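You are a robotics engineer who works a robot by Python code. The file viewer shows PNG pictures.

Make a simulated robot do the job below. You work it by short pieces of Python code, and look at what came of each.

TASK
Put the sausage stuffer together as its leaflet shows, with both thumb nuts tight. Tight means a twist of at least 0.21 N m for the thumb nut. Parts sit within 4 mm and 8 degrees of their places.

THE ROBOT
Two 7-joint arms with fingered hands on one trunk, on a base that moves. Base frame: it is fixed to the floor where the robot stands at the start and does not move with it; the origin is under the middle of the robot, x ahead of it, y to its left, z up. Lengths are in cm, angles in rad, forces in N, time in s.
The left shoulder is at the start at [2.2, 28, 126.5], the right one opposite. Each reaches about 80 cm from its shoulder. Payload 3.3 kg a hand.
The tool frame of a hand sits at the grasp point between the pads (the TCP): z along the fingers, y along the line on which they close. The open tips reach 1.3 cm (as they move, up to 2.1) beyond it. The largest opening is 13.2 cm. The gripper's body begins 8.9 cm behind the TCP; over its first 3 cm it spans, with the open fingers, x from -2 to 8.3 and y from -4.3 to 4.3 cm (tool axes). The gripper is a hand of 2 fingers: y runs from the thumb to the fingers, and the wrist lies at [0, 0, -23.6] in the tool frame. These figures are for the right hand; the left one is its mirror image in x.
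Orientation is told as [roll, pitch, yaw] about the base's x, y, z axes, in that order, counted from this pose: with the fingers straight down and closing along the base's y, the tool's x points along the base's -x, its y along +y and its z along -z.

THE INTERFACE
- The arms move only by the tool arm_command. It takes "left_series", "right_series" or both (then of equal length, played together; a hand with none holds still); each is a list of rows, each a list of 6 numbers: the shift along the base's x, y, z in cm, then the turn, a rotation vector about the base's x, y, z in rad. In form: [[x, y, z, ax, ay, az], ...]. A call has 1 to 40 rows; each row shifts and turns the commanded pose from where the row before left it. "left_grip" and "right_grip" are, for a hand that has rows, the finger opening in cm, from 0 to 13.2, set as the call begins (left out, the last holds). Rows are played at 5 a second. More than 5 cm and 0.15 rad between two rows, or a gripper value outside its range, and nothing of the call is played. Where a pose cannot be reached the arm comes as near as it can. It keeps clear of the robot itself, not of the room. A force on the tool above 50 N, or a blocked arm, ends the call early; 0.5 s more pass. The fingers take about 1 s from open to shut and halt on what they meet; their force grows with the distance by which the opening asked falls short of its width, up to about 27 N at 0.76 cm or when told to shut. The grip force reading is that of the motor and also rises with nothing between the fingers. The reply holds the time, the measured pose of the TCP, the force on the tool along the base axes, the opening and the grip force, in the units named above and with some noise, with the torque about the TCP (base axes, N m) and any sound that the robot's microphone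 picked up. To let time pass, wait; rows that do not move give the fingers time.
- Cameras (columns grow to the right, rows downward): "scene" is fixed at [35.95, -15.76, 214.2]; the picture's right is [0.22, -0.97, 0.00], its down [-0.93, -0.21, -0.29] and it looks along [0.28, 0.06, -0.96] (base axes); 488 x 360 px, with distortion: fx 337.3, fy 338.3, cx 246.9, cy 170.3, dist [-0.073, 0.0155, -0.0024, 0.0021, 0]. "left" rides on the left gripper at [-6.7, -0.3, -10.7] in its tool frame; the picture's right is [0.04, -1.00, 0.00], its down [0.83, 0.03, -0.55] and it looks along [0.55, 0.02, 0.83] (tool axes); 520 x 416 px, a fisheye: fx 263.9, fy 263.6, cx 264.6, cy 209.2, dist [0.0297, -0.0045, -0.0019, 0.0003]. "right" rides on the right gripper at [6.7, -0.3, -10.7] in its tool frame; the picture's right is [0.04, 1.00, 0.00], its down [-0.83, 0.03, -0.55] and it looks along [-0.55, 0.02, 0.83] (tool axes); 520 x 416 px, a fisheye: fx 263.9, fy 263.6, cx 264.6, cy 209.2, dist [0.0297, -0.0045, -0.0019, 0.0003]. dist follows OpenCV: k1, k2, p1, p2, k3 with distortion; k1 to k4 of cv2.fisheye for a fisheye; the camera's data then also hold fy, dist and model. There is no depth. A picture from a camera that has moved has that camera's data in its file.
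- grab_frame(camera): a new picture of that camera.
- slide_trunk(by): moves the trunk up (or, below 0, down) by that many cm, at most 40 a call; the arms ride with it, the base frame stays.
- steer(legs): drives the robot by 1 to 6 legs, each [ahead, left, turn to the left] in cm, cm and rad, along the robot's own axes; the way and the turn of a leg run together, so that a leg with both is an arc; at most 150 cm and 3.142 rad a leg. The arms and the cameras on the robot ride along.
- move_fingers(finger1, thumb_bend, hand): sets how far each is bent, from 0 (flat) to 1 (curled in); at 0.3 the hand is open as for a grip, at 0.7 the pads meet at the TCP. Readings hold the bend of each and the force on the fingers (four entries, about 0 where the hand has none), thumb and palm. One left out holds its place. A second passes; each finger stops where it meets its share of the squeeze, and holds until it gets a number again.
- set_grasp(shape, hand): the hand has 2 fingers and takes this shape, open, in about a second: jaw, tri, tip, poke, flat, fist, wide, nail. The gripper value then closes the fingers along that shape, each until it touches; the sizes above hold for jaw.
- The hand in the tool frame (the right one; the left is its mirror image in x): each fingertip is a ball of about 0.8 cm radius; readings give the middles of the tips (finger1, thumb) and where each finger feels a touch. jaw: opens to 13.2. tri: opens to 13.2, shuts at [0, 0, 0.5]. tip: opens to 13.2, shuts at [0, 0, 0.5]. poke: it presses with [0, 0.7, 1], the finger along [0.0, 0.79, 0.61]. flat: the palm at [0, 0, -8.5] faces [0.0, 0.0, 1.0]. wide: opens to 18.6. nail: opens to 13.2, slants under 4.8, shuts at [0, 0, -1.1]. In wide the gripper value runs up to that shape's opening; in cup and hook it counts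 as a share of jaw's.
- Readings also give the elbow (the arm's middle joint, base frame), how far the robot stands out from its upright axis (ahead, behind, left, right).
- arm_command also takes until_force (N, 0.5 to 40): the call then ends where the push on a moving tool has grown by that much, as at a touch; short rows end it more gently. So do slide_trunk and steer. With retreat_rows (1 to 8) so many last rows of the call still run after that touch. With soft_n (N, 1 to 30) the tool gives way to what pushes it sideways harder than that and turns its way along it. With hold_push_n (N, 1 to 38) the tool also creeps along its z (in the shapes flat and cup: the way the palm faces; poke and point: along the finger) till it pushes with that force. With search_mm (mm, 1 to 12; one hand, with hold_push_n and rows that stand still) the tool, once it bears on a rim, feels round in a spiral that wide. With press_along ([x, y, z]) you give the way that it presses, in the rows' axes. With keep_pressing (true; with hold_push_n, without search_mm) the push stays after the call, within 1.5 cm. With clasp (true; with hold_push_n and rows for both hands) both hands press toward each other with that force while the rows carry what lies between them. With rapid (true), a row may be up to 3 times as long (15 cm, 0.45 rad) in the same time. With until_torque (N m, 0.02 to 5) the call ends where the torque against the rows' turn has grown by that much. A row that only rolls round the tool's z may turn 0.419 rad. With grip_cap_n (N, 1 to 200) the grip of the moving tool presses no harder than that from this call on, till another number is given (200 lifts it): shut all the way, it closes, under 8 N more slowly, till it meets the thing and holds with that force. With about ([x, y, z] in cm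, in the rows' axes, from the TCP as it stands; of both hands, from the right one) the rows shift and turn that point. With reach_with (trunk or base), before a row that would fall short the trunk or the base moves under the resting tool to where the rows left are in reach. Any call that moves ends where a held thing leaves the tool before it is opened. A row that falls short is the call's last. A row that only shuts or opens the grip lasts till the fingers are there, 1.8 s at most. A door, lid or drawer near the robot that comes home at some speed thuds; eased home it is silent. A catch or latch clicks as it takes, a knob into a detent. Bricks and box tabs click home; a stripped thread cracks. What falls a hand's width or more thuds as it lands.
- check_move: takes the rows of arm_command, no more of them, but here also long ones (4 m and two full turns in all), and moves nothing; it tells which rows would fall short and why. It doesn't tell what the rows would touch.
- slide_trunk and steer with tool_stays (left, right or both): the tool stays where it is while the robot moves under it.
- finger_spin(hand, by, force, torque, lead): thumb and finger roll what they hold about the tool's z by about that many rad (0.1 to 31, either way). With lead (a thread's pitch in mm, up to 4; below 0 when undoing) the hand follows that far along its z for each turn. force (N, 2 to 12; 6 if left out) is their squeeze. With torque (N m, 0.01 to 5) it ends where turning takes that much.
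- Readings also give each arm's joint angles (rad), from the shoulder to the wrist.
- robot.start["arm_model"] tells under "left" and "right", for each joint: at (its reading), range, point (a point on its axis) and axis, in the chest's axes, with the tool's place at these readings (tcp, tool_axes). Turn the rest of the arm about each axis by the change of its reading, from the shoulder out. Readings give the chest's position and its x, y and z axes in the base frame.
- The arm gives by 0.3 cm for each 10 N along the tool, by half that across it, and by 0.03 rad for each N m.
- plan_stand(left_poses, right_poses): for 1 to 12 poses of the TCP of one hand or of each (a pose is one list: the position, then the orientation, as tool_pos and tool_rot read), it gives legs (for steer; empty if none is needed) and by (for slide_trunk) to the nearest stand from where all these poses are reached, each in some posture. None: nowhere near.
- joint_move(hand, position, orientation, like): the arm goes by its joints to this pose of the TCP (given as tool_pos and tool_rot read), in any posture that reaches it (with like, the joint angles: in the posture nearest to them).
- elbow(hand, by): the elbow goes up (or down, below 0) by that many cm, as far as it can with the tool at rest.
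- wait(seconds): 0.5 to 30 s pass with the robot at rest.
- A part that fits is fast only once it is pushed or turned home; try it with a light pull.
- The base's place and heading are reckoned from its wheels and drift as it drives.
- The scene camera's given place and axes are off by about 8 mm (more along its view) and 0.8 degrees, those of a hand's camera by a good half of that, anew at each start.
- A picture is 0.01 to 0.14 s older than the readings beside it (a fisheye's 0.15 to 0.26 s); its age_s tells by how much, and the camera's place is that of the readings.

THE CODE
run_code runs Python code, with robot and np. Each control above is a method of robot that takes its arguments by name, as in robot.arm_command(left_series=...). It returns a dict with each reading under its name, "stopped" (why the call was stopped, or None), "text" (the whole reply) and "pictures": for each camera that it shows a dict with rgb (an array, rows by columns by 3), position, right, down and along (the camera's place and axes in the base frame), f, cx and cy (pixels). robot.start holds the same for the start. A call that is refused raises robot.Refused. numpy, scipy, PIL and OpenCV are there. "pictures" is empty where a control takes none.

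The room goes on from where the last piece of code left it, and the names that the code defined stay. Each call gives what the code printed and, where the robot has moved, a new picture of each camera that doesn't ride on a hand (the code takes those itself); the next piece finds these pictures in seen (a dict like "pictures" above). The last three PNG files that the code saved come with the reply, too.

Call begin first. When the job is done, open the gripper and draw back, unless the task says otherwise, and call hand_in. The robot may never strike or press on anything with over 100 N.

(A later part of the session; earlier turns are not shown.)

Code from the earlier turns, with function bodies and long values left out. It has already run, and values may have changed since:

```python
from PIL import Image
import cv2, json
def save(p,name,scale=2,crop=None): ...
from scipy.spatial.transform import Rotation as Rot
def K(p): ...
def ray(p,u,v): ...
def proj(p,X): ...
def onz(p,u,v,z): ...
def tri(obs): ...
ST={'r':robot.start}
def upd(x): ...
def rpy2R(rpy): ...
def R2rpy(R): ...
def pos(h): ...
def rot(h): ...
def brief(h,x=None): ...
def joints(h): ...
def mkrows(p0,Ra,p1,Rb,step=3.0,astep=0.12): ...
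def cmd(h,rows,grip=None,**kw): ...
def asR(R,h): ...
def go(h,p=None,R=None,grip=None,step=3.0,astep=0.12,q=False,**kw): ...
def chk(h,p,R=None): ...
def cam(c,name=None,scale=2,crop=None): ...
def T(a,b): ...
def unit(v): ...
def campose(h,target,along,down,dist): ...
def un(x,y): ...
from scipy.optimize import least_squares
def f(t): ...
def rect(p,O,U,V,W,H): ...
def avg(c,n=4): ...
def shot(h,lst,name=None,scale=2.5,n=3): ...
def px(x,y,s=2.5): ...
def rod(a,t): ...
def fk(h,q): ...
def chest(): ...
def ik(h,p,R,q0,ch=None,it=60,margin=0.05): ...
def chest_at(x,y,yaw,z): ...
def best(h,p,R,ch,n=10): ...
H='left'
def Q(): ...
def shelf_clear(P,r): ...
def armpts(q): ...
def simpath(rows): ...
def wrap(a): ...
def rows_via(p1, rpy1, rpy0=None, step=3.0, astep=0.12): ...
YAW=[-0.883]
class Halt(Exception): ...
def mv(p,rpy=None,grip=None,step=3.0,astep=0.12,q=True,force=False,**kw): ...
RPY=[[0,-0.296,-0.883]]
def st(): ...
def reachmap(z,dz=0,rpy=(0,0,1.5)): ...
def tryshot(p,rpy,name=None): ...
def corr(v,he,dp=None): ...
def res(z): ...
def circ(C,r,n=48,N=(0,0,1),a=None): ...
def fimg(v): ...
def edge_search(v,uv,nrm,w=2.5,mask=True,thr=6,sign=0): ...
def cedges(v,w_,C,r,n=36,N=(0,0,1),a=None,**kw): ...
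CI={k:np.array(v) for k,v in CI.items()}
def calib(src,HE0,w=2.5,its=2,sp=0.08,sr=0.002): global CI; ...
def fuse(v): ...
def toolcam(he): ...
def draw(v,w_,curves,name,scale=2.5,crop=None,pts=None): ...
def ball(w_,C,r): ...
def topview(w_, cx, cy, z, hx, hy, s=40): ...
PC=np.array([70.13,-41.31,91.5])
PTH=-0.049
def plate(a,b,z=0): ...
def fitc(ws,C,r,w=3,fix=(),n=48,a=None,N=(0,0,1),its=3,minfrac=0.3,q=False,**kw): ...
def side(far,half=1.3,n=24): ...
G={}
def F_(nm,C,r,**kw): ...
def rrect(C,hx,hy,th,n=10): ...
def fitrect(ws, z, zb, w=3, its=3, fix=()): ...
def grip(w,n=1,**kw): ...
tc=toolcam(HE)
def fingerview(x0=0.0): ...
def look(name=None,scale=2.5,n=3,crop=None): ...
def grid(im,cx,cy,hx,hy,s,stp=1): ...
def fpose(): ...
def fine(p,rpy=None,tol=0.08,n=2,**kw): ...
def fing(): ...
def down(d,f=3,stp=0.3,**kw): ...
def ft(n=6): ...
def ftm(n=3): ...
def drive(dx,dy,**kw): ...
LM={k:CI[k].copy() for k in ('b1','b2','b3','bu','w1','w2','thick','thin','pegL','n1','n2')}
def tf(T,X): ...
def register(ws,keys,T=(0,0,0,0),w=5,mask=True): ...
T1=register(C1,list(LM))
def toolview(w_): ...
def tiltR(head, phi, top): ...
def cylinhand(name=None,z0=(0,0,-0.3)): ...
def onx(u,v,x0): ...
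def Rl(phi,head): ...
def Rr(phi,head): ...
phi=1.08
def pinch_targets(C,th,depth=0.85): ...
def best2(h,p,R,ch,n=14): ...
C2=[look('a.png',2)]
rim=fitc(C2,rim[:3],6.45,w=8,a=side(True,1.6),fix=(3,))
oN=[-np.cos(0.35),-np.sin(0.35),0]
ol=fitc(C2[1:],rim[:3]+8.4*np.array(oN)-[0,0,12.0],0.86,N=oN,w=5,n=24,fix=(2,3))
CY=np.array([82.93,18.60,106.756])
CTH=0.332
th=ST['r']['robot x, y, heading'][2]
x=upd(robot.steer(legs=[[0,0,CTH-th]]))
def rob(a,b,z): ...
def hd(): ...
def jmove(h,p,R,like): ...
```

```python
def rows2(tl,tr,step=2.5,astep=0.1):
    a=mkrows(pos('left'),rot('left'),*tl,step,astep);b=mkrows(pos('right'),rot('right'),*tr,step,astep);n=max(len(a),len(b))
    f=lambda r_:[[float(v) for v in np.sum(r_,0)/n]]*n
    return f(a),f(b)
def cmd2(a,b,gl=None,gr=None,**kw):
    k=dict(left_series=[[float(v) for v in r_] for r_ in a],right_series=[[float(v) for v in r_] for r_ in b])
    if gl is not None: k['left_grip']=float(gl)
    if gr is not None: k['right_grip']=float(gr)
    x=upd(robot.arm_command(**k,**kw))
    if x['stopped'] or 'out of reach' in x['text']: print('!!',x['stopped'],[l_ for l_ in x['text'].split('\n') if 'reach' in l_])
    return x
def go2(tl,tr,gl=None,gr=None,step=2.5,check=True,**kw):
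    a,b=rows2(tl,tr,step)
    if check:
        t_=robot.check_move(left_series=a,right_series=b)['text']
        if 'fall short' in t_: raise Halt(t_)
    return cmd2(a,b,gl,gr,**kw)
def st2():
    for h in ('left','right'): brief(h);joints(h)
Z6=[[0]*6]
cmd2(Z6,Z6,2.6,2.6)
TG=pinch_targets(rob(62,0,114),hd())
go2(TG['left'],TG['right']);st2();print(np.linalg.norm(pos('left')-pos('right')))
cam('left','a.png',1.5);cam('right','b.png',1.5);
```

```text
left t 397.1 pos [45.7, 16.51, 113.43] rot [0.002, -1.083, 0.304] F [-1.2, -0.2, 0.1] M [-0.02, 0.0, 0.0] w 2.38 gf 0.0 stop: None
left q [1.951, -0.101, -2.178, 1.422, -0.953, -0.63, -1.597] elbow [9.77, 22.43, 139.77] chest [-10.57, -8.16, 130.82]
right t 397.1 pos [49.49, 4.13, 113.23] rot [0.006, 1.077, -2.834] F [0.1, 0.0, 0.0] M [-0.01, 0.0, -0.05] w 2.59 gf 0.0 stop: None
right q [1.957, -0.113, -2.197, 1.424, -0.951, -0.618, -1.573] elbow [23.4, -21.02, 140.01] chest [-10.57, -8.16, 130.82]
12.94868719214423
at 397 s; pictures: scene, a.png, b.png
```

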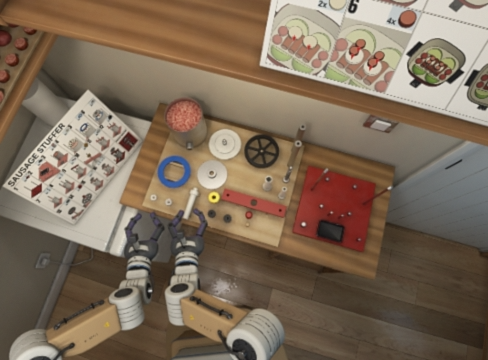

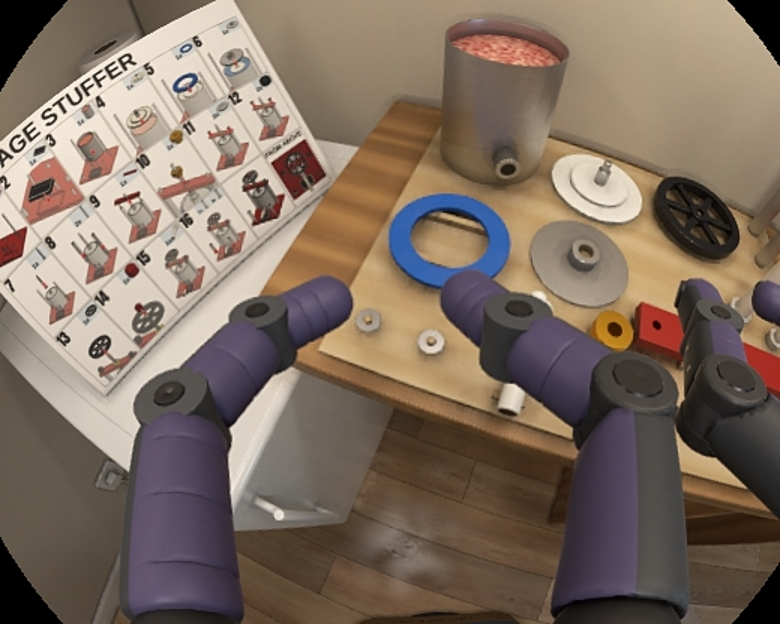

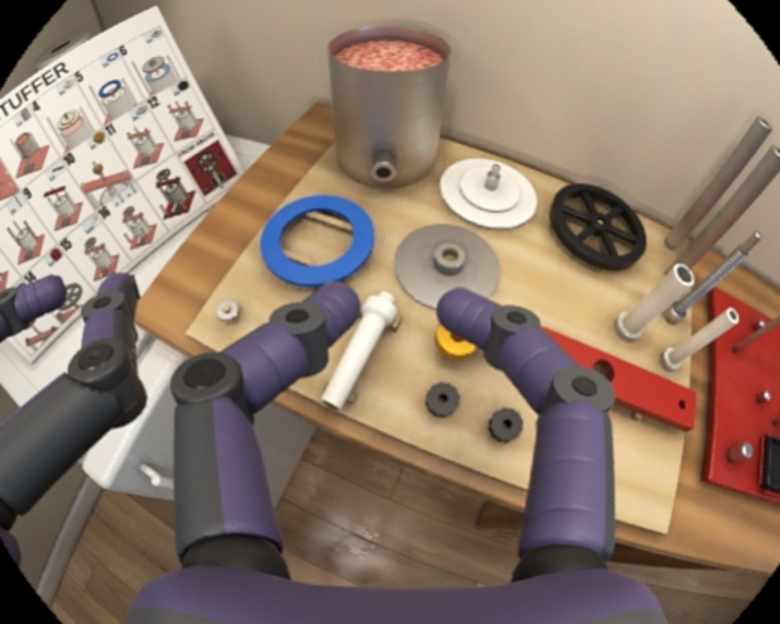

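```python
def fingermask(h='left',camt=None):
    camt=camt or tc;M=np.zeros((416,520),np.uint8)
    for t in ST['r'][h+'_fingertips']:
        g=abs(t[1]);sg=np.sign(t[1]);gs=[0.63,2.2,3.8,5.35,7.4]
        J=np.array([[0,t[1],t[2]],[0,sg*np.interp(g,gs,[2,3.6,4.9,5.4,6.8]),np.interp(g,gs,[-1.4,-1.4,-1.6,-1.9,-1.9])],[0,sg*np.interp(g,gs,[3.6,4.8,5.4,5.8,5.7]),np.interp(g,gs,[-4.3,-4.4,-4.7,-5,-5])],[0,sg*2.8,-9.3]]);rr=[1.0,1.45,1.6,1.6]
        for i in range(3):
            for s_ in np.linspace(0,1,8):
                cv2.fillConvexPoly(M,proj(camt,ball(camt,J[i]*(1-s_)+J[i+1]*s_,rr[i]*(1-s_)+rr[i+1]*s_)).round().astype(np.int32),1)
    return M
TG=pinch_targets(rob(52,0,116),hd());go2(TG['left'],TG['right'])
def driveto(X,Y,th,**kw):
    X0_,Y0_,t0_=ST['r']['robot x, y, heading'];legs=[]
    if abs(th-t0_)>0.004: legs.append([0,0,float(th-t0_)])
    dx,dy=X-X0_,Y-Y0_
    legs.append([float(dx*np.cos(th)+dy*np.sin(th)),float(-dx*np.sin(th)+dy*np.cos(th)),0])
    x=upd(robot.steer(legs=legs,**kw));print('drive',x['stopped'],x['robot x, y, heading']);return x
driveto(5,-5,CTH)
w1=look('a.png',2);T2=register([w1],list(LM),T1,w=10,mask=fingermask());T2=register([w1],list(LM),T2,w=4,mask=fingermask())
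draw(w1,w1,[circ(tf(T2,LM[k][:3])[0],LM[k][3],40 if LM[k][3]>2 else 12) for k in LM],'b.png',2);
print('fridge corner', onz(w1,*px(312,705,2),10))
```

```text
drive None [5.11, -5.22, 0.335]
T [-0.273 -1.979 -0.03   0.062] 4 mad 0.11
T [-0.24  -2.003 -0.028  0.08 ] 5 mad 0.13
fridge corner [23.908 62.616 10.   ]
at 403 s; pictures: scene, a.png, b.png
```

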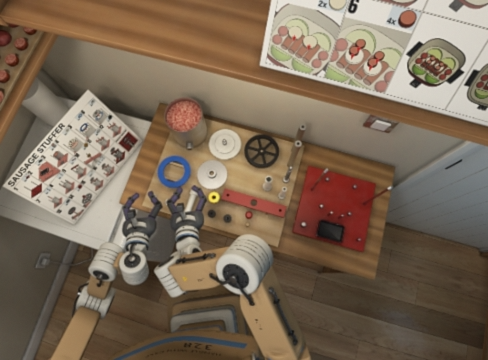

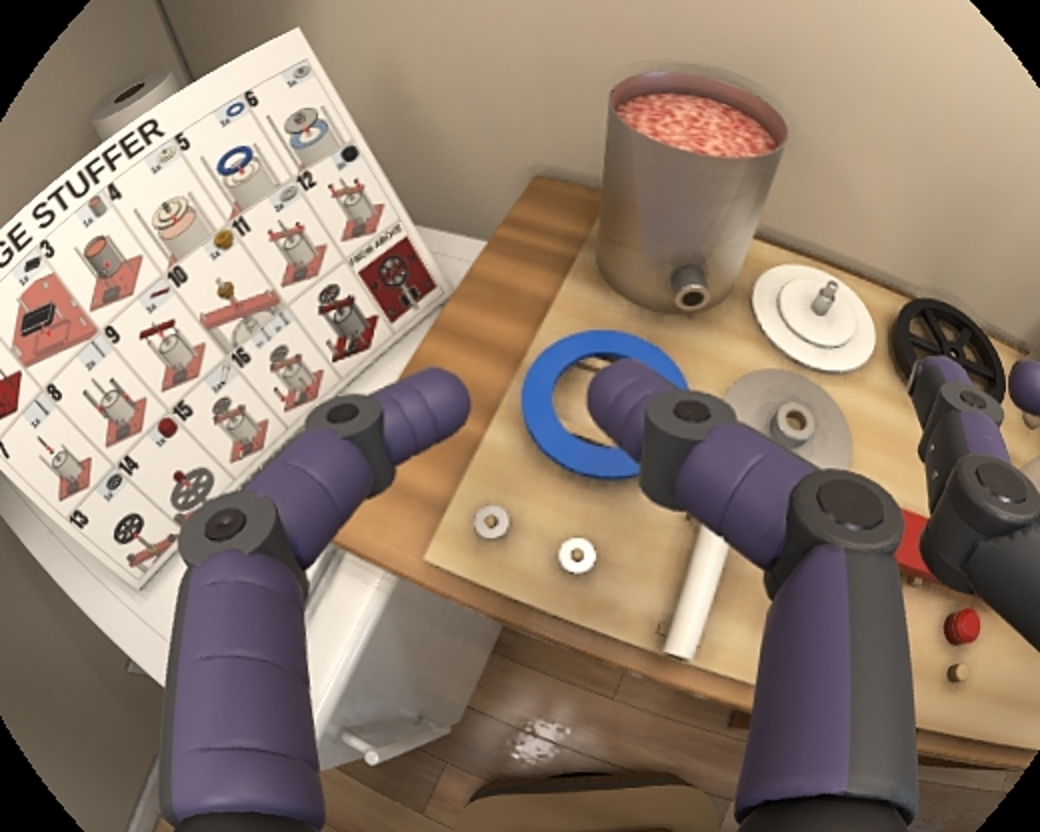

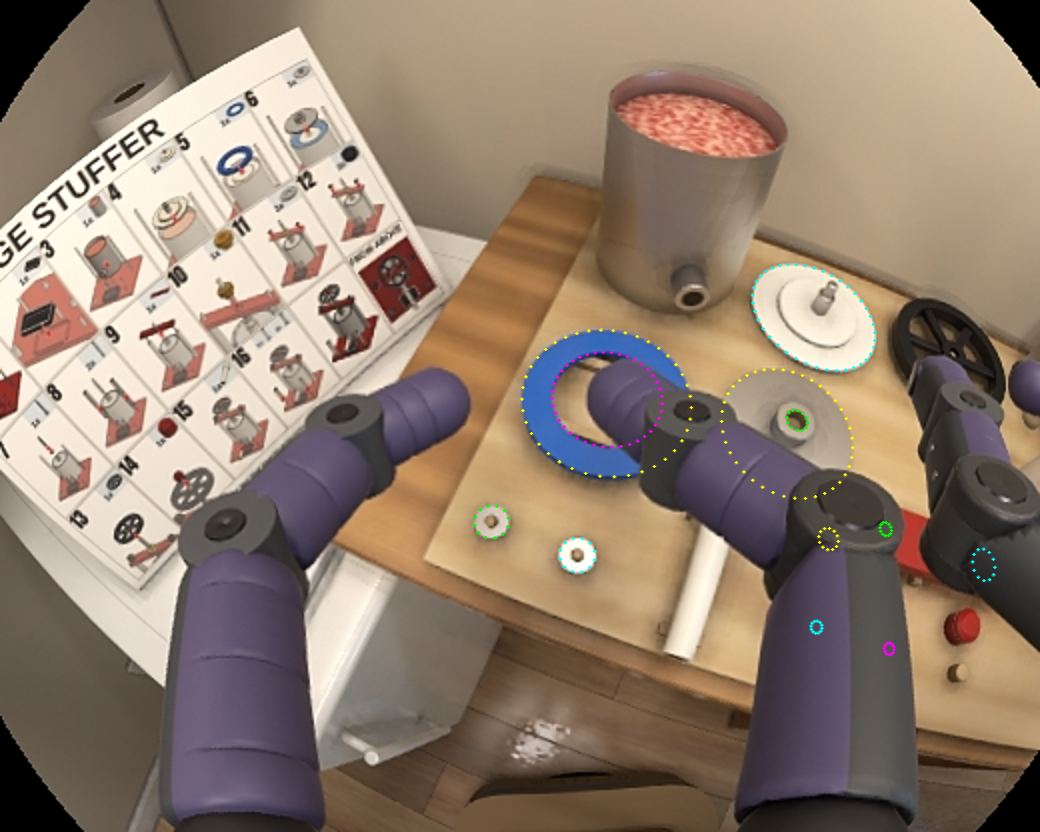

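```python
def tfinv(T,X):
    X=np.atleast_2d(X);c,s_=np.cos(-T[2]),np.sin(-T[2]);d=X[:,:2]-[65+T[0],-15+T[1]]
    return np.c_[65+c*d[:,0]-s_*d[:,1],-15+s_*d[:,0]+c*d[:,1],X[:,2]-T[3]]
CYm=tfinv(T1,CY)[0];CTm=CTH-T1[2]
Cc=tf(T2,CYm)[0];ct=CTm+T2[2];print(Cc,ct)
driveto(Cc[0]-63*np.cos(ct),Cc[1]-63*np.sin(ct),ct)
def lookh(h,name=None,scale=2,n=3):
    if h=='left': return look(name,scale,n)
    v=shot('right',[],None,n=n);w_=corr(v,HER);fimg(w_)
    if name: save(w_,name,scale)
    return w_
HER=np.zeros(6)
LV=[];RV=[]
LV.append(look('a.png',2));RV.append(lookh('right','b.png'));ML=fingermask()
TG=pinch_targets(rob(57,0,113),hd());go2(TG['left'],TG['right'])
LV.append(look());RV.append(lookh('right'))
T3=register(LV,['w1','w2','pist','ringO','ringI'],T2,w=8,mask=ML)
Cc=tf(T3,CYm)[0];ct=CTm+T3[2];print(Cc,ct)
rim=fitc(LV,Cc,6.45,w=4,a=side(False,1.6),fix=(3,),mask=ML,sign=1)
st2()
```

```text
[ 83.558  15.908 106.898] 0.3032577241264625
drive None [23.43, -2.56, 0.303]
T [ 0.084 -1.709 -0.027  0.065] 4 mad 0.13
[ 83.856  16.217 106.883] 0.3040482794319779
[ 83.864  16.234 106.768   6.45 ] views 2 pts 26 mad 0.31
left t 409.5 pos [75.65, 20.52, 112.63] rot [0.005, -1.078, 0.301] F [0.4, -0.3, 0.0] M [0.0, 0.02, -0.05] w 2.38 gf 0.1 stop: None
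left q [1.068, 0.066, -0.911, 1.627, -1.208, -1.546, -2.595] elbow [42.22, 32.4, 118.07] chest [24.1, -2.35, 130.6]
right t 409.5 pos [79.54, 8.19, 112.15] rot [0.0, 1.079, -2.833] F [0.1, 0.2, 0.9] M [0.0, -0.02, 0.01] w 2.59 gf 0.0 stop: None
right q [1.983, -0.12, -2.159, 1.655, -1.138, -0.709, -1.323] elbow [57.92, -14.84, 140.57] chest [24.1, -2.35, 130.6]
at 410 s; pictures: scene, a.png, b.png
```

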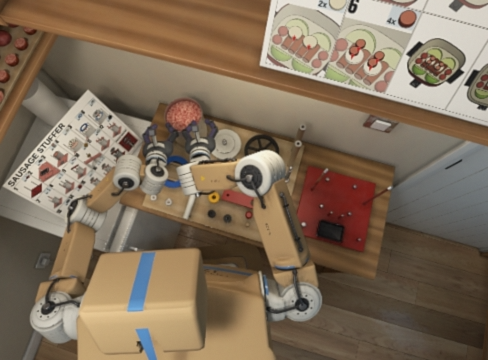

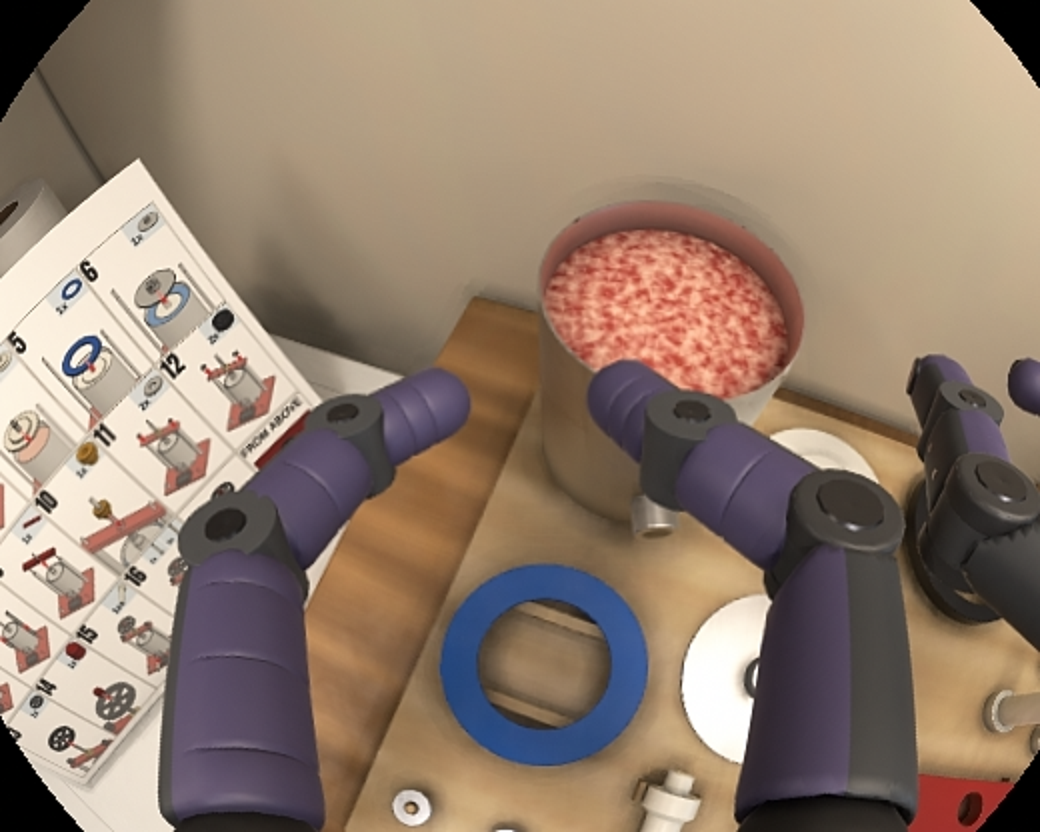

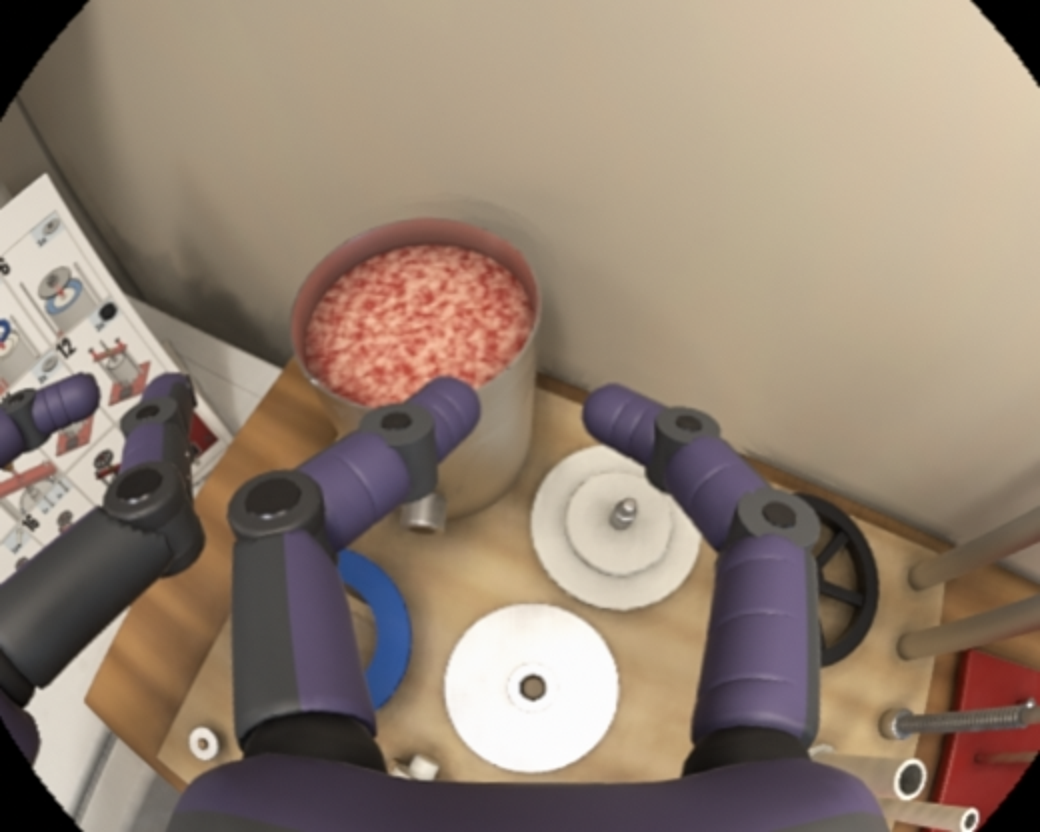

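```python
CY=np.array([83.86,16.23,106.78]);CTH=0.304
x=upd(robot.elbow(hand='left',by=20));print(x['stopped']);st2()
MPR=np.mean([v['tR'].T@(v['position']-v['tp']) for v in RV],0);MRR=Rot.from_matrix([v['tR'].T@np.stack([v['right'],v['down'],v['along']],1) for v in RV]).mean().as_matrix()
# hand-picked start for the right camera
pts=[(tf(T3,G['bosshole'][:3])[0],(533,686)),(tf(T3,[81.03,4.06,95.24])[0],(628,506)),(tf(T3,CI['thick'][:3])[0],(910,778)),(tf(T3,CI['thin'][:3])[0],(970,820)),(tf(T3,CI['w1'][:3])[0],(204,743))]
def rs(h_): return np.r_[np.concatenate([proj(corr(RV[0],h_),X)[0]-px(*uv,2) for X,uv in pts]),h_[:3]/0.7,h_[3:]/0.01]
so=least_squares(rs,np.zeros(6));print(so.x,so.fun.round(1));her=so.x
def tcamR(h_):
    w=dict(RV[0]);w['position']=MPR;w['right'],w['down'],w['along']=MRR.T;return corr(w,h_)
cs=[(tf(T3,LM[k][:3])[0],LM[k][3]) for k in ('disc','pist','bosshole','ringO','thick','thin','w1')]+[(CY,6.45)]
for ww in (4,2.5,2):
    MRm=fingermask('right',tcamR(her));E=[]
    for v in RV:
        w_=corr(v,her)
        for C,r_ in cs:
            a,e,nr=cedges(v,w_,C,r_,32,w=ww,mask=MRm,thr=4,sign=1 if r_==6.45 else 0)
            if len(a)>8: E.append((v,C,r_,a,e,nr))
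    def rs(h_): return np.concatenate([((proj(corr(v,h_),circ(C,r_,a=a))-e)*nr).sum(1) for v,C,r_,a,e,nr in E]+[h_[:3]/0.7,h_[3:]/0.01])
    so=least_squares(rs,her,loss='cauchy',f_scale=0.5);her=so.x;print(her.round(4),len(E),np.median(np.abs(so.fun)))
HER=her;tcr=tcamR(HER);print(tcr['position'])
w_=corr(RV[0],HER);a_=draw(RV[0],w_,[circ(C,r_,50 if r_>2 else 12) for C,r_ in cs],None,2)
b_=draw(RV[0],tcr,[ball(tcr,t,0.8) for t in ST['r']['right_fingertips']],None,2)
Image.fromarray(np.maximum(a_,b_)).save('a.png')
```

```text
None
left t 410.2 pos [75.68, 20.52, 112.61] rot [0.007, -1.081, 0.298] F [0.3, -0.3, -1.0] M [-0.01, 0.0, 0.02] w 2.38 gf 0.2 stop: None
left q [1.127, 0.056, -0.963, 1.585, -1.377, -1.51, -2.375] elbow [42.73, 32.3, 119.73] chest [23.98, -2.36, 130.99]
right t 410.2 pos [79.55, 8.18, 112.14] rot [0.0, 1.079, -2.835] F [-0.2, -0.2, -0.2] M [-0.02, -0.02, -0.02] w 2.59 gf 0.0 stop: None
right q [1.976, -0.122, -2.162, 1.651, -1.134, -0.714, -1.323] elbow [57.73, -14.81, 140.67] chest [23.98, -2.36, 130.99]
[ 0.249 -0.286 -0.614  0.002 -0.004  0.001] [ 0.4  0.6  0.2 -0.7 -0.1  0.1 -0.3 -0.1 -0.4  0.1  0.4 -0.4 -0.9  0.2 -0.4  0.1]
[ 0.208 -0.364 -0.508 -0.    -0.003 -0.   ] 11 0.264289490855133
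[ 0.203 -0.355 -0.507  0.    -0.003 -0.   ] 10 0.2902942109990615
[ 0.202 -0.371 -0.495 -0.    -0.002 -0.   ] 10 0.2713101788742153
[  7.351  -0.289 -10.87 ]
at 410 s; pictures: scene, a.png
```

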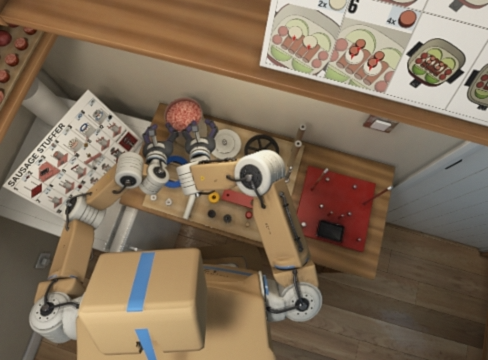

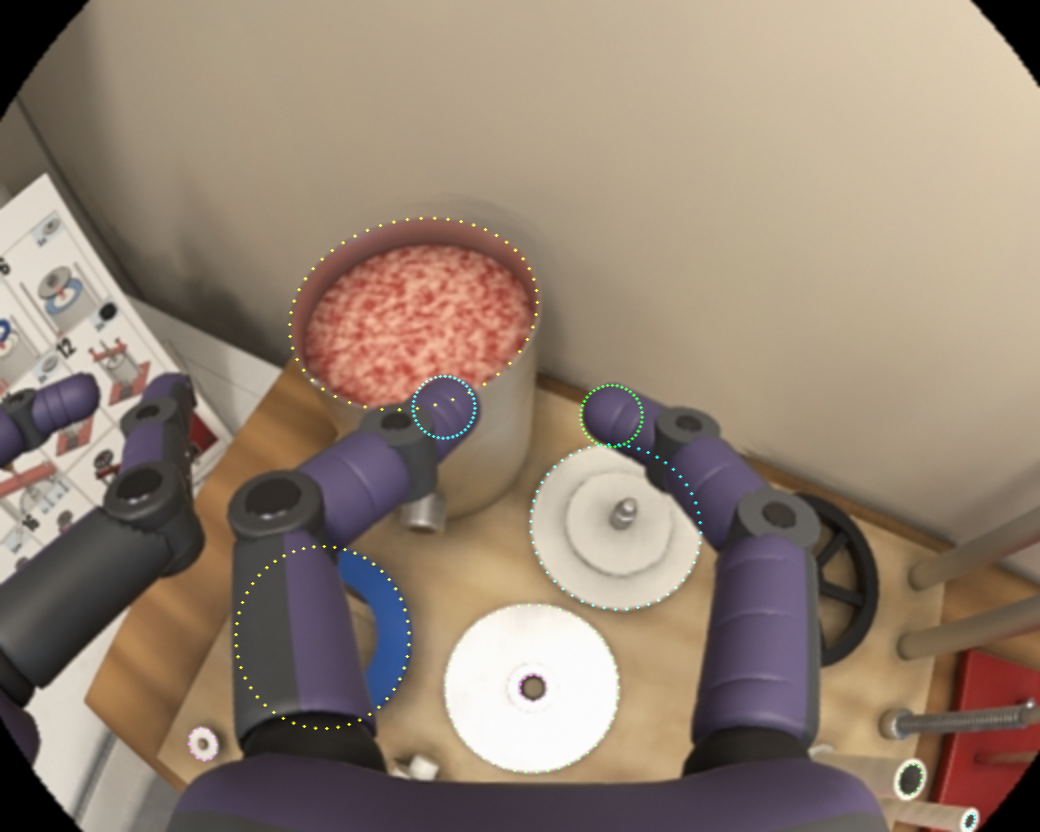

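```python
TG=pinch_targets(CY+[0,0,3.2],CTH);go2(TG['left'],TG['right'],step=1.5,until_force=5);st2()
def fposeh(h):
    if h=='left': return fpose()
    p=cam('right');W_=np.stack([p['right'],p['down'],p['along']],1)
    R=Rot.from_matrix([W_@MRR.T,rot(h)]).mean().as_matrix()
    return 0.5*(pos(h)+p['position']-R@MPR),R
def fine2(TG,n=1):
    for k in range(n):
        rr=[]
        for h in ('left','right'):
            a,R=fposeh(h);rr.append([list(TG[h][0]-a)+list(Rot.from_matrix(TG[h][1]@R.T).as_rotvec())])
        cmd2(*rr)
    print('err',[TG[h][0]-fposeh(h)[0] for h in TG])
fine2(TG)
TG=pinch_targets(CY,CTH,depth=0.9);go2(TG['left'],TG['right'],step=0.6,until_force=3);fine2(TG);st2()
lookh('left','a.png');lookh('right','b.png');
```

```text
left t 413.7 pos [81.47, 22.29, 109.35] rot [0.006, -1.08, 0.301] F [0.6, 0.1, 0.9] M [0.01, 0.02, -0.01] w 2.38 gf 0.1 stop: None
left q [1.389, 0.122, -1.482, 1.339, -0.785, -1.127, -2.503] elbow [44.44, 34.23, 125.72] chest [24.01, -2.31, 130.75]
right t 413.7 pos [85.41, 9.94, 109.36] rot [0.002, 1.078, -2.842] F [1.3, -0.3, 0.2] M [-0.03, 0.0, -0.01] w 2.59 gf 0.1 stop: None
right q [1.813, -0.082, -2.164, 1.337, -0.887, -0.71, -1.71] elbow [59.49, -15.65, 136.28] chest [24.01, -2.31, 130.75]
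err [array([0.131, 0.106, 0.053]), array([ 0.   , -0.058,  0.065])]
err [array([-0.079, -0.037, -0.11 ]), array([-0.103, -0.088, -0.018])]
left t 416.9 pos [81.68, 22.45, 106.18] rot [-0.005, -1.077, 0.305] F [-0.4, -0.1, 0.3] M [0.04, 0.03, 0.01] w 2.38 gf 0.2 stop: None
left q [1.384, 0.124, -1.585, 1.316, -0.674, -1.089, -2.512] elbow [43.89, 34.52, 124.47] chest [24.09, -2.41, 130.17]
right t 416.9 pos [85.5, 10.02, 106.17] rot [0.003, 1.085, -2.841] F [-0.3, 0.5, -0.3] M [0.03, -0.01, 0.0] w 2.59 gf 0.1 stop: None
right q [1.744, -0.098, -2.194, 1.29, -0.833, -0.754, -1.742] elbow [59.61, -15.12, 133.37] chest [24.09, -2.41, 130.17]
at 418 s; pictures: scene, a.png, b.png
```

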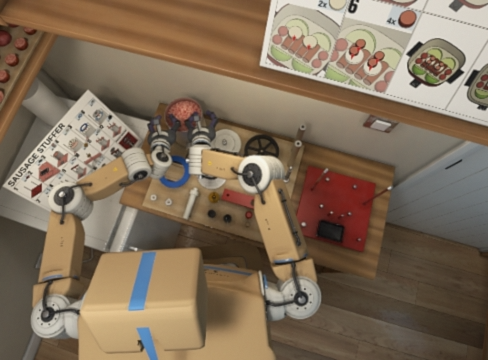

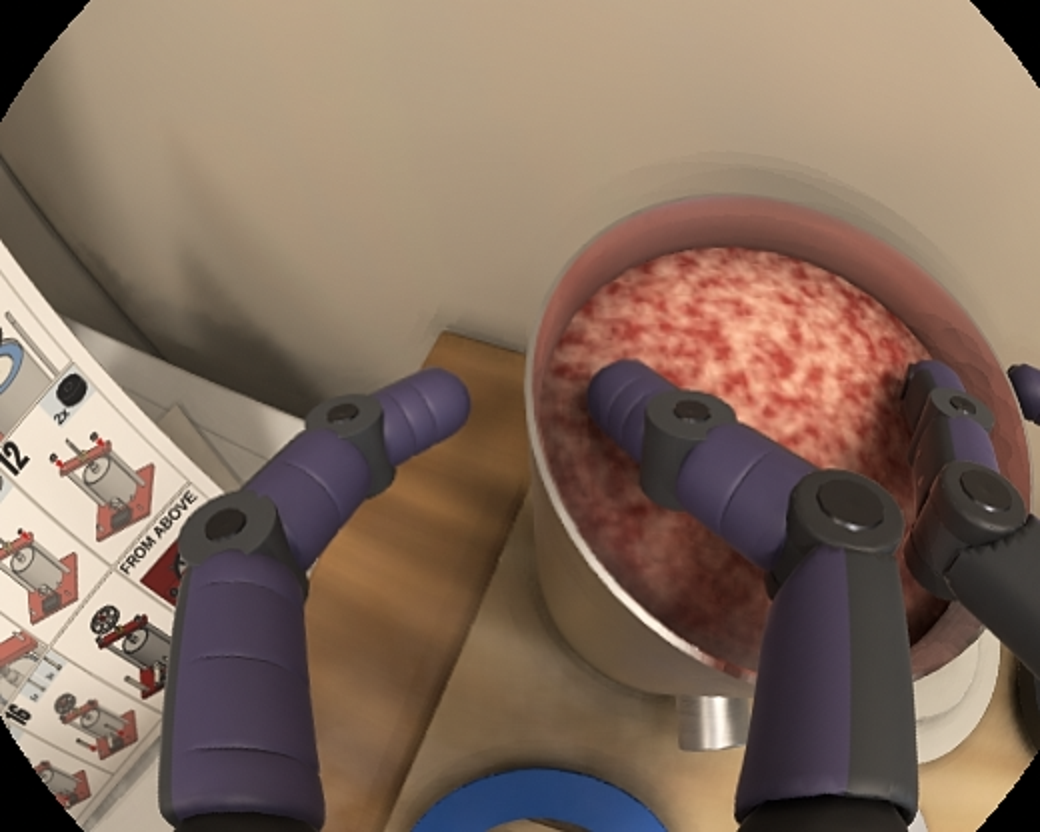

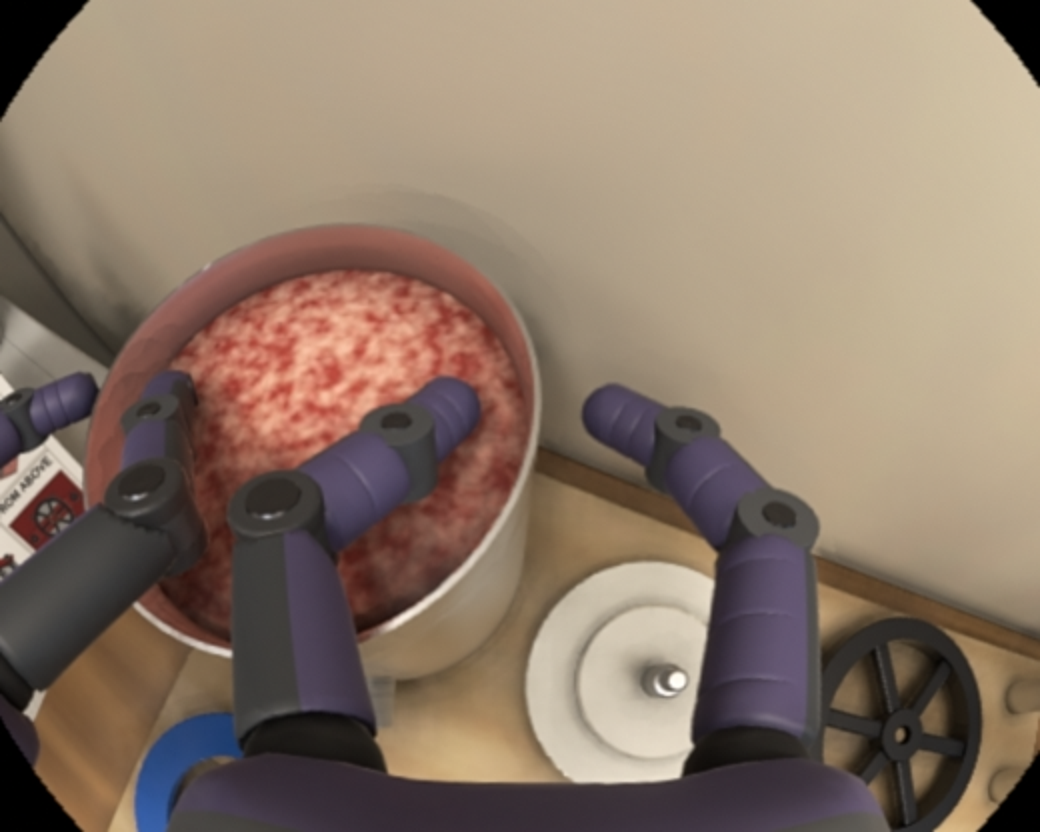

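```python
x=upd(robot.elbow(hand='left',by=7));print(x['stopped']);joints('left');fine2(TG)
def fing2():
    x=ST['r']
    for h in ('left','right'): print(h,'pos',x[h+'_tool_pos'],'w',x[h+'_width'],'ff',x[h+'_finger forces'][0],x[h+'_finger forces'][4],'F',x.get(h+'_mean force',x[h+'_ft_force']),'M',x[h+'_moment'],'touch',x.get(h+'_touch'))
    print([l_ for l_ in x['text'].split('\n') if any(s_ in l_ for s_ in ('sound','thud','click','stopped','heard','left the'))])
cmd2(Z6*4,Z6*4,0,0,grip_cap_n=200);upd(robot.wait(seconds=0.5));fing2()
V0=[look(),lookh('right')]
for k in range(3):
    cmd2([[0,0,0.17,0,0,0]]*3,[[0,0,0.17,0,0,0]]*3);upd(robot.wait(seconds=0.7));fing2()
V1=[look('a.png',2),lookh('right','b.png')]
ML=fingermask();MRm=fingermask('right',tcr)
def rimfit(VV,C):
    a=fitc([VV[0]],C,6.45,w=4,fix=(3,),mask=ML,sign=1,n=60,minfrac=0.2);b=fitc([VV[1]],C,6.45,w=4,fix=(3,),mask=MRm,sign=1,n=60,minfrac=0.2,thr=4);return a,b
rimfit(V0,CY);rimfit(V1,CY+[0,0,1.1]);
```

```text
None
left q [1.686, -0.042, -2.063, 1.281, -0.827, -0.81, -1.89] elbow [45.83, 29.64, 131.9] chest [24.17, -2.39, 129.96]
err [array([ 0.005, -0.148, -0.051]), array([-0.035, -0.044, -0.08 ])]
left pos [81.78, 22.48, 106.04] w 0.04 ff 23.8 25.8 F [3.09, -1.43, 0.3] M [0.0, -0.02, -0.03] touch [[-0.03, 0.08, 0.36], [-0.05, -0.24, 0.4]]
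right pos [85.52, 10.02, 106.14] w 0.01 ff 24.8 27.4 F [0.85, 2.92, -0.27] M [-0.04, -0.02, 0.01] touch [[-0.02, 0.2, 0.37], [-0.04, -0.1, 0.44]]
[]
left pos [81.77, 22.38, 106.34] w 0.04 ff 23.4 25.1 F [0.37, -1.77, -11.7] M [-0.02, 0.04, -0.05] touch [[-0.02, 0.08, 0.39], [-0.05, -0.17, 0.48]]
right pos [85.63, 10.04, 106.33] w 0.01 ff 24.4 26.3 F [-0.78, 1.64, -12.02] M [-0.05, 0.02, 0.03] touch [[-0.09, 0.24, 0.34], [0.0, -0.07, 0.47]]
[]
left pos [81.57, 22.44, 107.11] w 0.04 ff 23.1 25.7 F [1.35, -2.58, -11.36] M [-0.02, 0.02, -0.05] touch [[-0.07, 0.12, 0.35], [-0.04, -0.23, 0.42]]
right pos [85.55, 9.94, 107.15] w 0.01 ff 24.0 26.8 F [-1.08, 2.69, -12.08] M [-0.06, 0.03, 0.03] touch [[-0.01, 0.17, 0.42], [0.0, -0.11, 0.57]]
[]
left pos [81.61, 22.4, 107.66] w 0.04 ff 23.0 25.8 F [1.53, -2.76, -11.47] M [0.01, 0.02, 0.0] touch [[-0.06, 0.14, 0.47], [0.03, -0.18, 0.37]]
right pos [85.59, 9.91, 107.81] w 0.01 ff 23.3 26.4 F [-1.18, 2.49, -11.48] M [0.03, 0.07, 0.08] touch [[0.01, 0.21, 0.41], [0.01, -0.12, 0.5]]
[]
[ 83.823  16.215 106.798   6.45 ] views 1 pts 33 mad 0.39
[ 84.006  16.114 106.618   6.45 ] views 1 pts 43 mad 0.34
[ 83.808  16.204 107.959   6.45 ] views 1 pts 16 mad 0.52
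[ 83.988  16.046 108.147   6.45 ] views 1 pts 32 mad 0.36
at 430 s; pictures: scene, a.png, b.png
```

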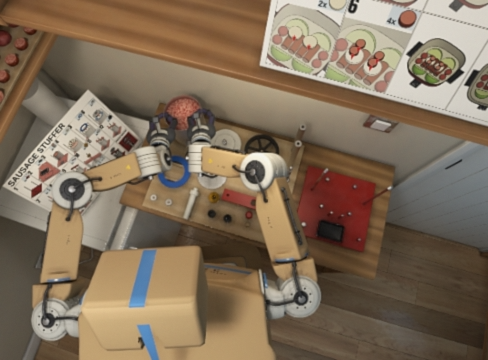

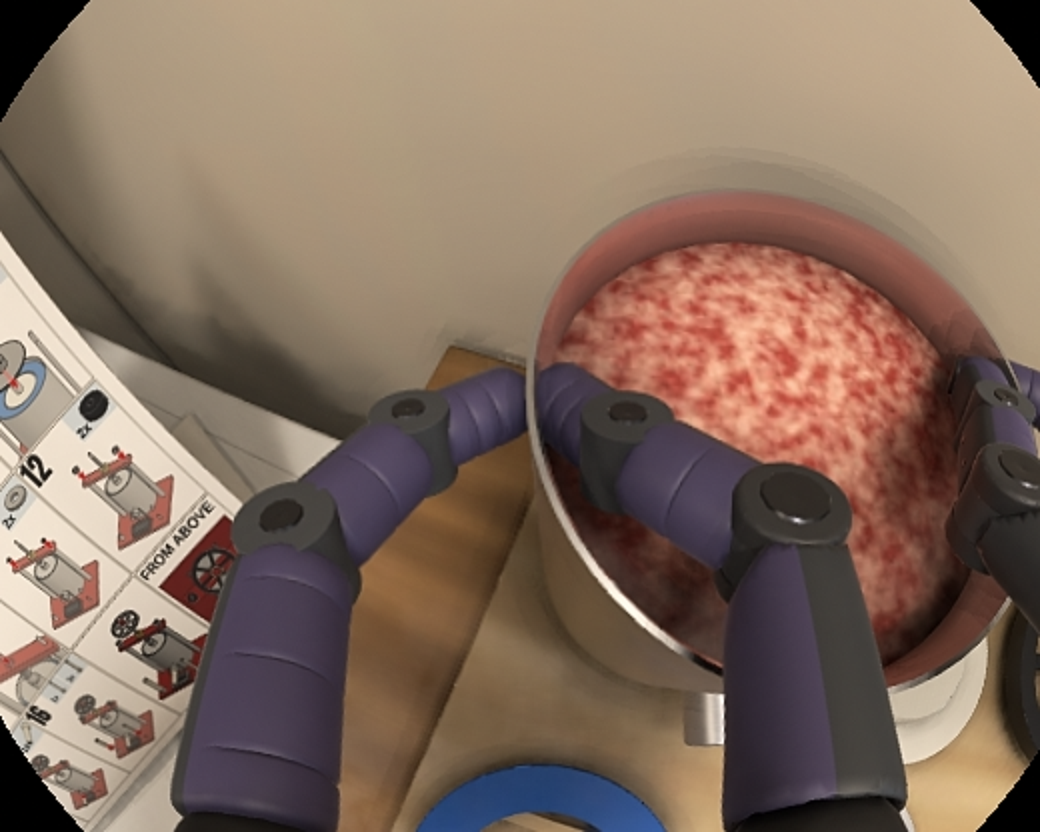

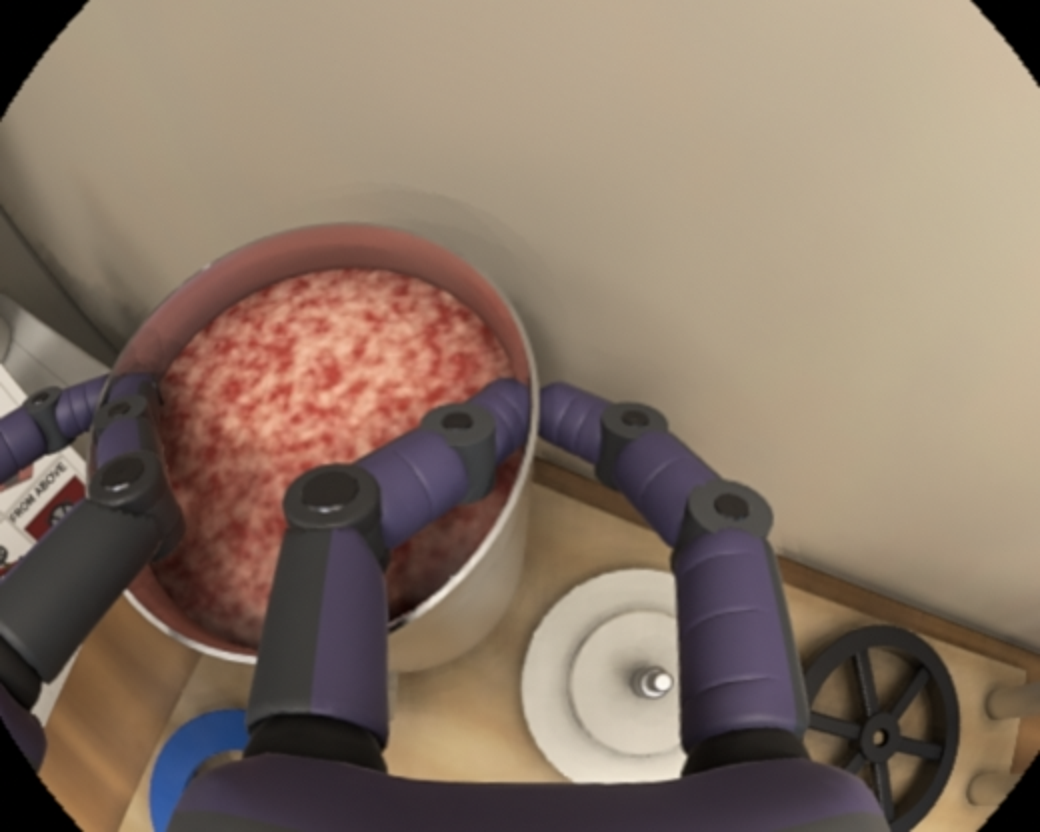

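```python
x=upd(robot.slide_trunk(by=3.0,until_force=15));print(x['stopped']);fing2()
x=upd(robot.steer(legs=[[-3,0,0]],until_force=15));print(x['stopped'],x['robot x, y, heading']);fing2()
x=upd(robot.slide_trunk(by=3.3,until_force=15));print(x['stopped']);fing2()
look('a.png',2);lookh('right','b.png');
```

```text
None
left pos [81.56, 22.48, 110.61] w 0.0 ff 22.9 24.9 F [-0.5, -1.0, -11.8] M [0.01, 0.01, 0.01] touch [[0.06, 0.1, 0.45], [-0.02, -0.2, 0.47]]
right pos [85.54, 9.99, 110.53] w 0.01 ff 24.0 26.0 F [-1.2, 2.2, -11.8] M [0.01, 0.06, 0.03] touch [[-0.05, 0.14, 0.38], [0.02, -0.08, 0.57]]
[]
None [20.89, -3.35, 0.306]
left pos [78.62, 21.46, 110.56] w 0.0 ff 22.8 25.0 F [0.2, -2.2, -11.2] M [-0.03, 0.04, -0.05] touch [[0.07, 0.18, 0.36], [-0.01, -0.22, 0.54]]
right pos [82.5, 9.1, 110.72] w 0.01 ff 24.2 26.7 F [-0.7, 2.7, -12.3] M [-0.01, 0.05, 0.07] touch [[0.06, 0.2, 0.38], [0.03, -0.15, 0.46]]
[]
None
left pos [78.75, 21.41, 113.88] w 0.0 ff 24.1 24.1 F [-0.8, -0.1, -12.0] M [0.01, 0.05, 0.0] touch [[-0.05, 0.12, 0.44], [0.01, -0.17, 0.46]]
right pos [82.71, 8.98, 114.01] w 0.01 ff 25.6 25.8 F [0.8, -0.3, -12.0] M [0.0, 0.05, 0.02] touch [[0.01, 0.2, 0.41], [0.03, -0.15, 0.5]]
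[]
at 437 s; pictures: scene, a.png, b.png
```

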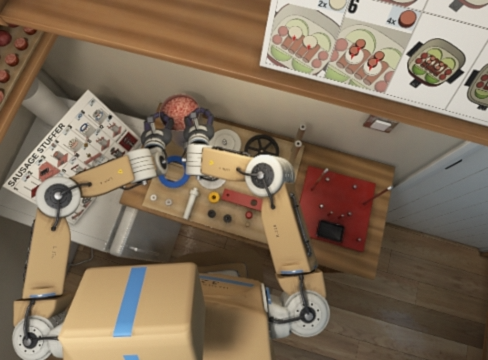

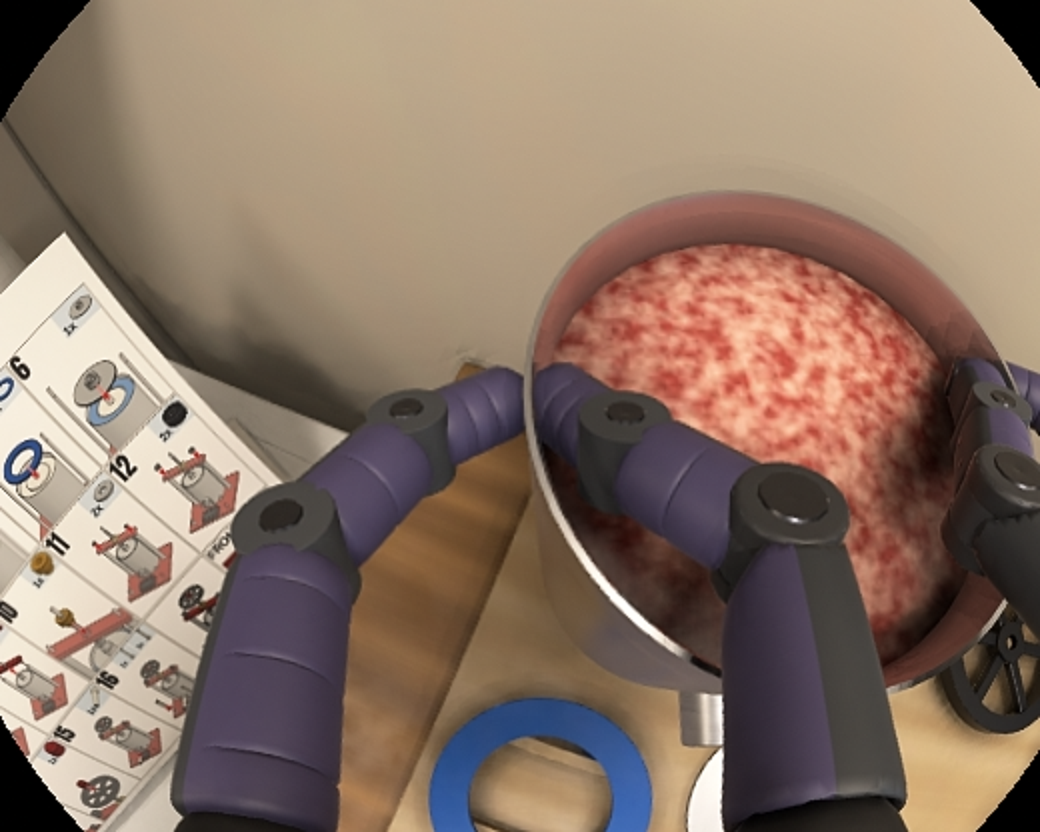

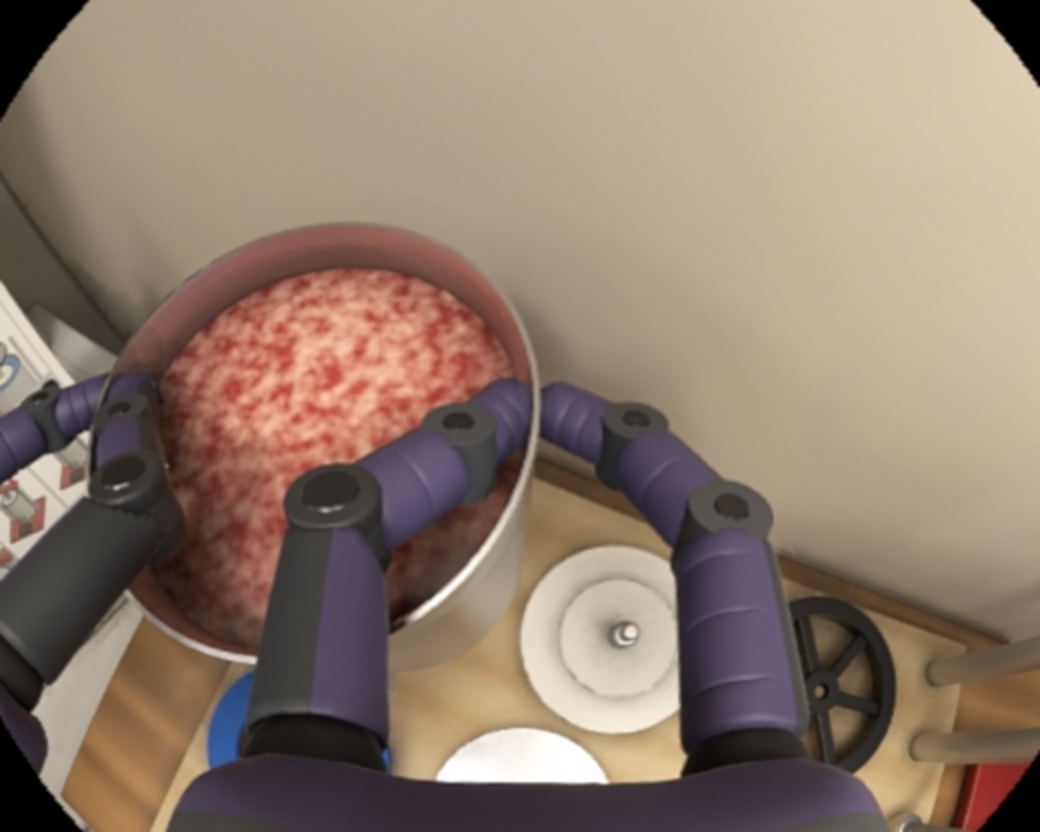

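```python
x=upd(robot.steer(legs=[[-31,0,0]],until_force=15));print(x['stopped'],x['robot x, y, heading']);fing2()
th=PTH+T3[2]
x=upd(robot.steer(legs=[[0,0,float(th-hd())]],until_force=15));print(x['stopped'],x['robot x, y, heading']);fing2()
Pc=tf(T3,PC)[0];print(Pc)
X,Y,t_=ST['r']['robot x, y, heading'];lat=-(Pc[0]-X)*np.sin(t_)+(Pc[1]-Y)*np.cos(t_);print(lat)
x=upd(robot.steer(legs=[[0,float(lat),0]],until_force=15));print(x['stopped'],x['robot x, y, heading']);fing2()
V1=[look('a.png',2),lookh('right','b.png')]
```

```text
None [-9.25, -12.82, 0.311]
left pos [48.79, 12.26, 113.83] w 0.0 ff 24.6 24.5 F [-0.2, 0.9, -11.0] M [0.02, 0.06, 0.02] touch [[-0.04, 0.05, 0.36], [0.02, -0.21, 0.54]]
right pos [52.78, -0.05, 114.0] w 0.01 ff 25.5 25.6 F [-0.8, -0.5, -11.1] M [-0.04, 0.02, 0.07] touch [[0.0, 0.22, 0.44], [-0.04, -0.14, 0.54]]
[]
None [-9.25, -12.89, -0.065]
left pos [54.08, -10.83, 113.84] w 0.0 ff 24.8 24.3 F [0.2, 0.0, -11.6] M [-0.02, 0.05, 0.0] touch [[0.03, 0.08, 0.35], [0.0, -0.19, 0.52]]
right pos [53.06, -23.73, 113.91] w 0.01 ff 25.6 25.4 F [0.1, -1.5, -11.7] M [0.02, 0.07, 0.05] touch [[0.01, 0.26, 0.46], [0.01, -0.13, 0.66]]
[]
[ 69.505 -43.148  91.565]
-25.078175478052227
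None [-11.06, -38.44, -0.063]
left pos [52.16, -35.87, 113.85] w 0.0 ff 24.4 23.8 F [0.2, 0.8, -11.7] M [0.04, 0.03, -0.01] touch [[0.04, 0.06, 0.41], [-0.03, -0.2, 0.52]]
right pos [51.3, -48.87, 113.86] w 0.01 ff 26.1 25.5 F [-1.1, -0.9, -12.4] M [0.03, 0.02, 0.05] touch [[-0.01, 0.16, 0.35], [0.03, -0.1, 0.61]]
[]
at 454 s; pictures: scene, a.png, b.png
```

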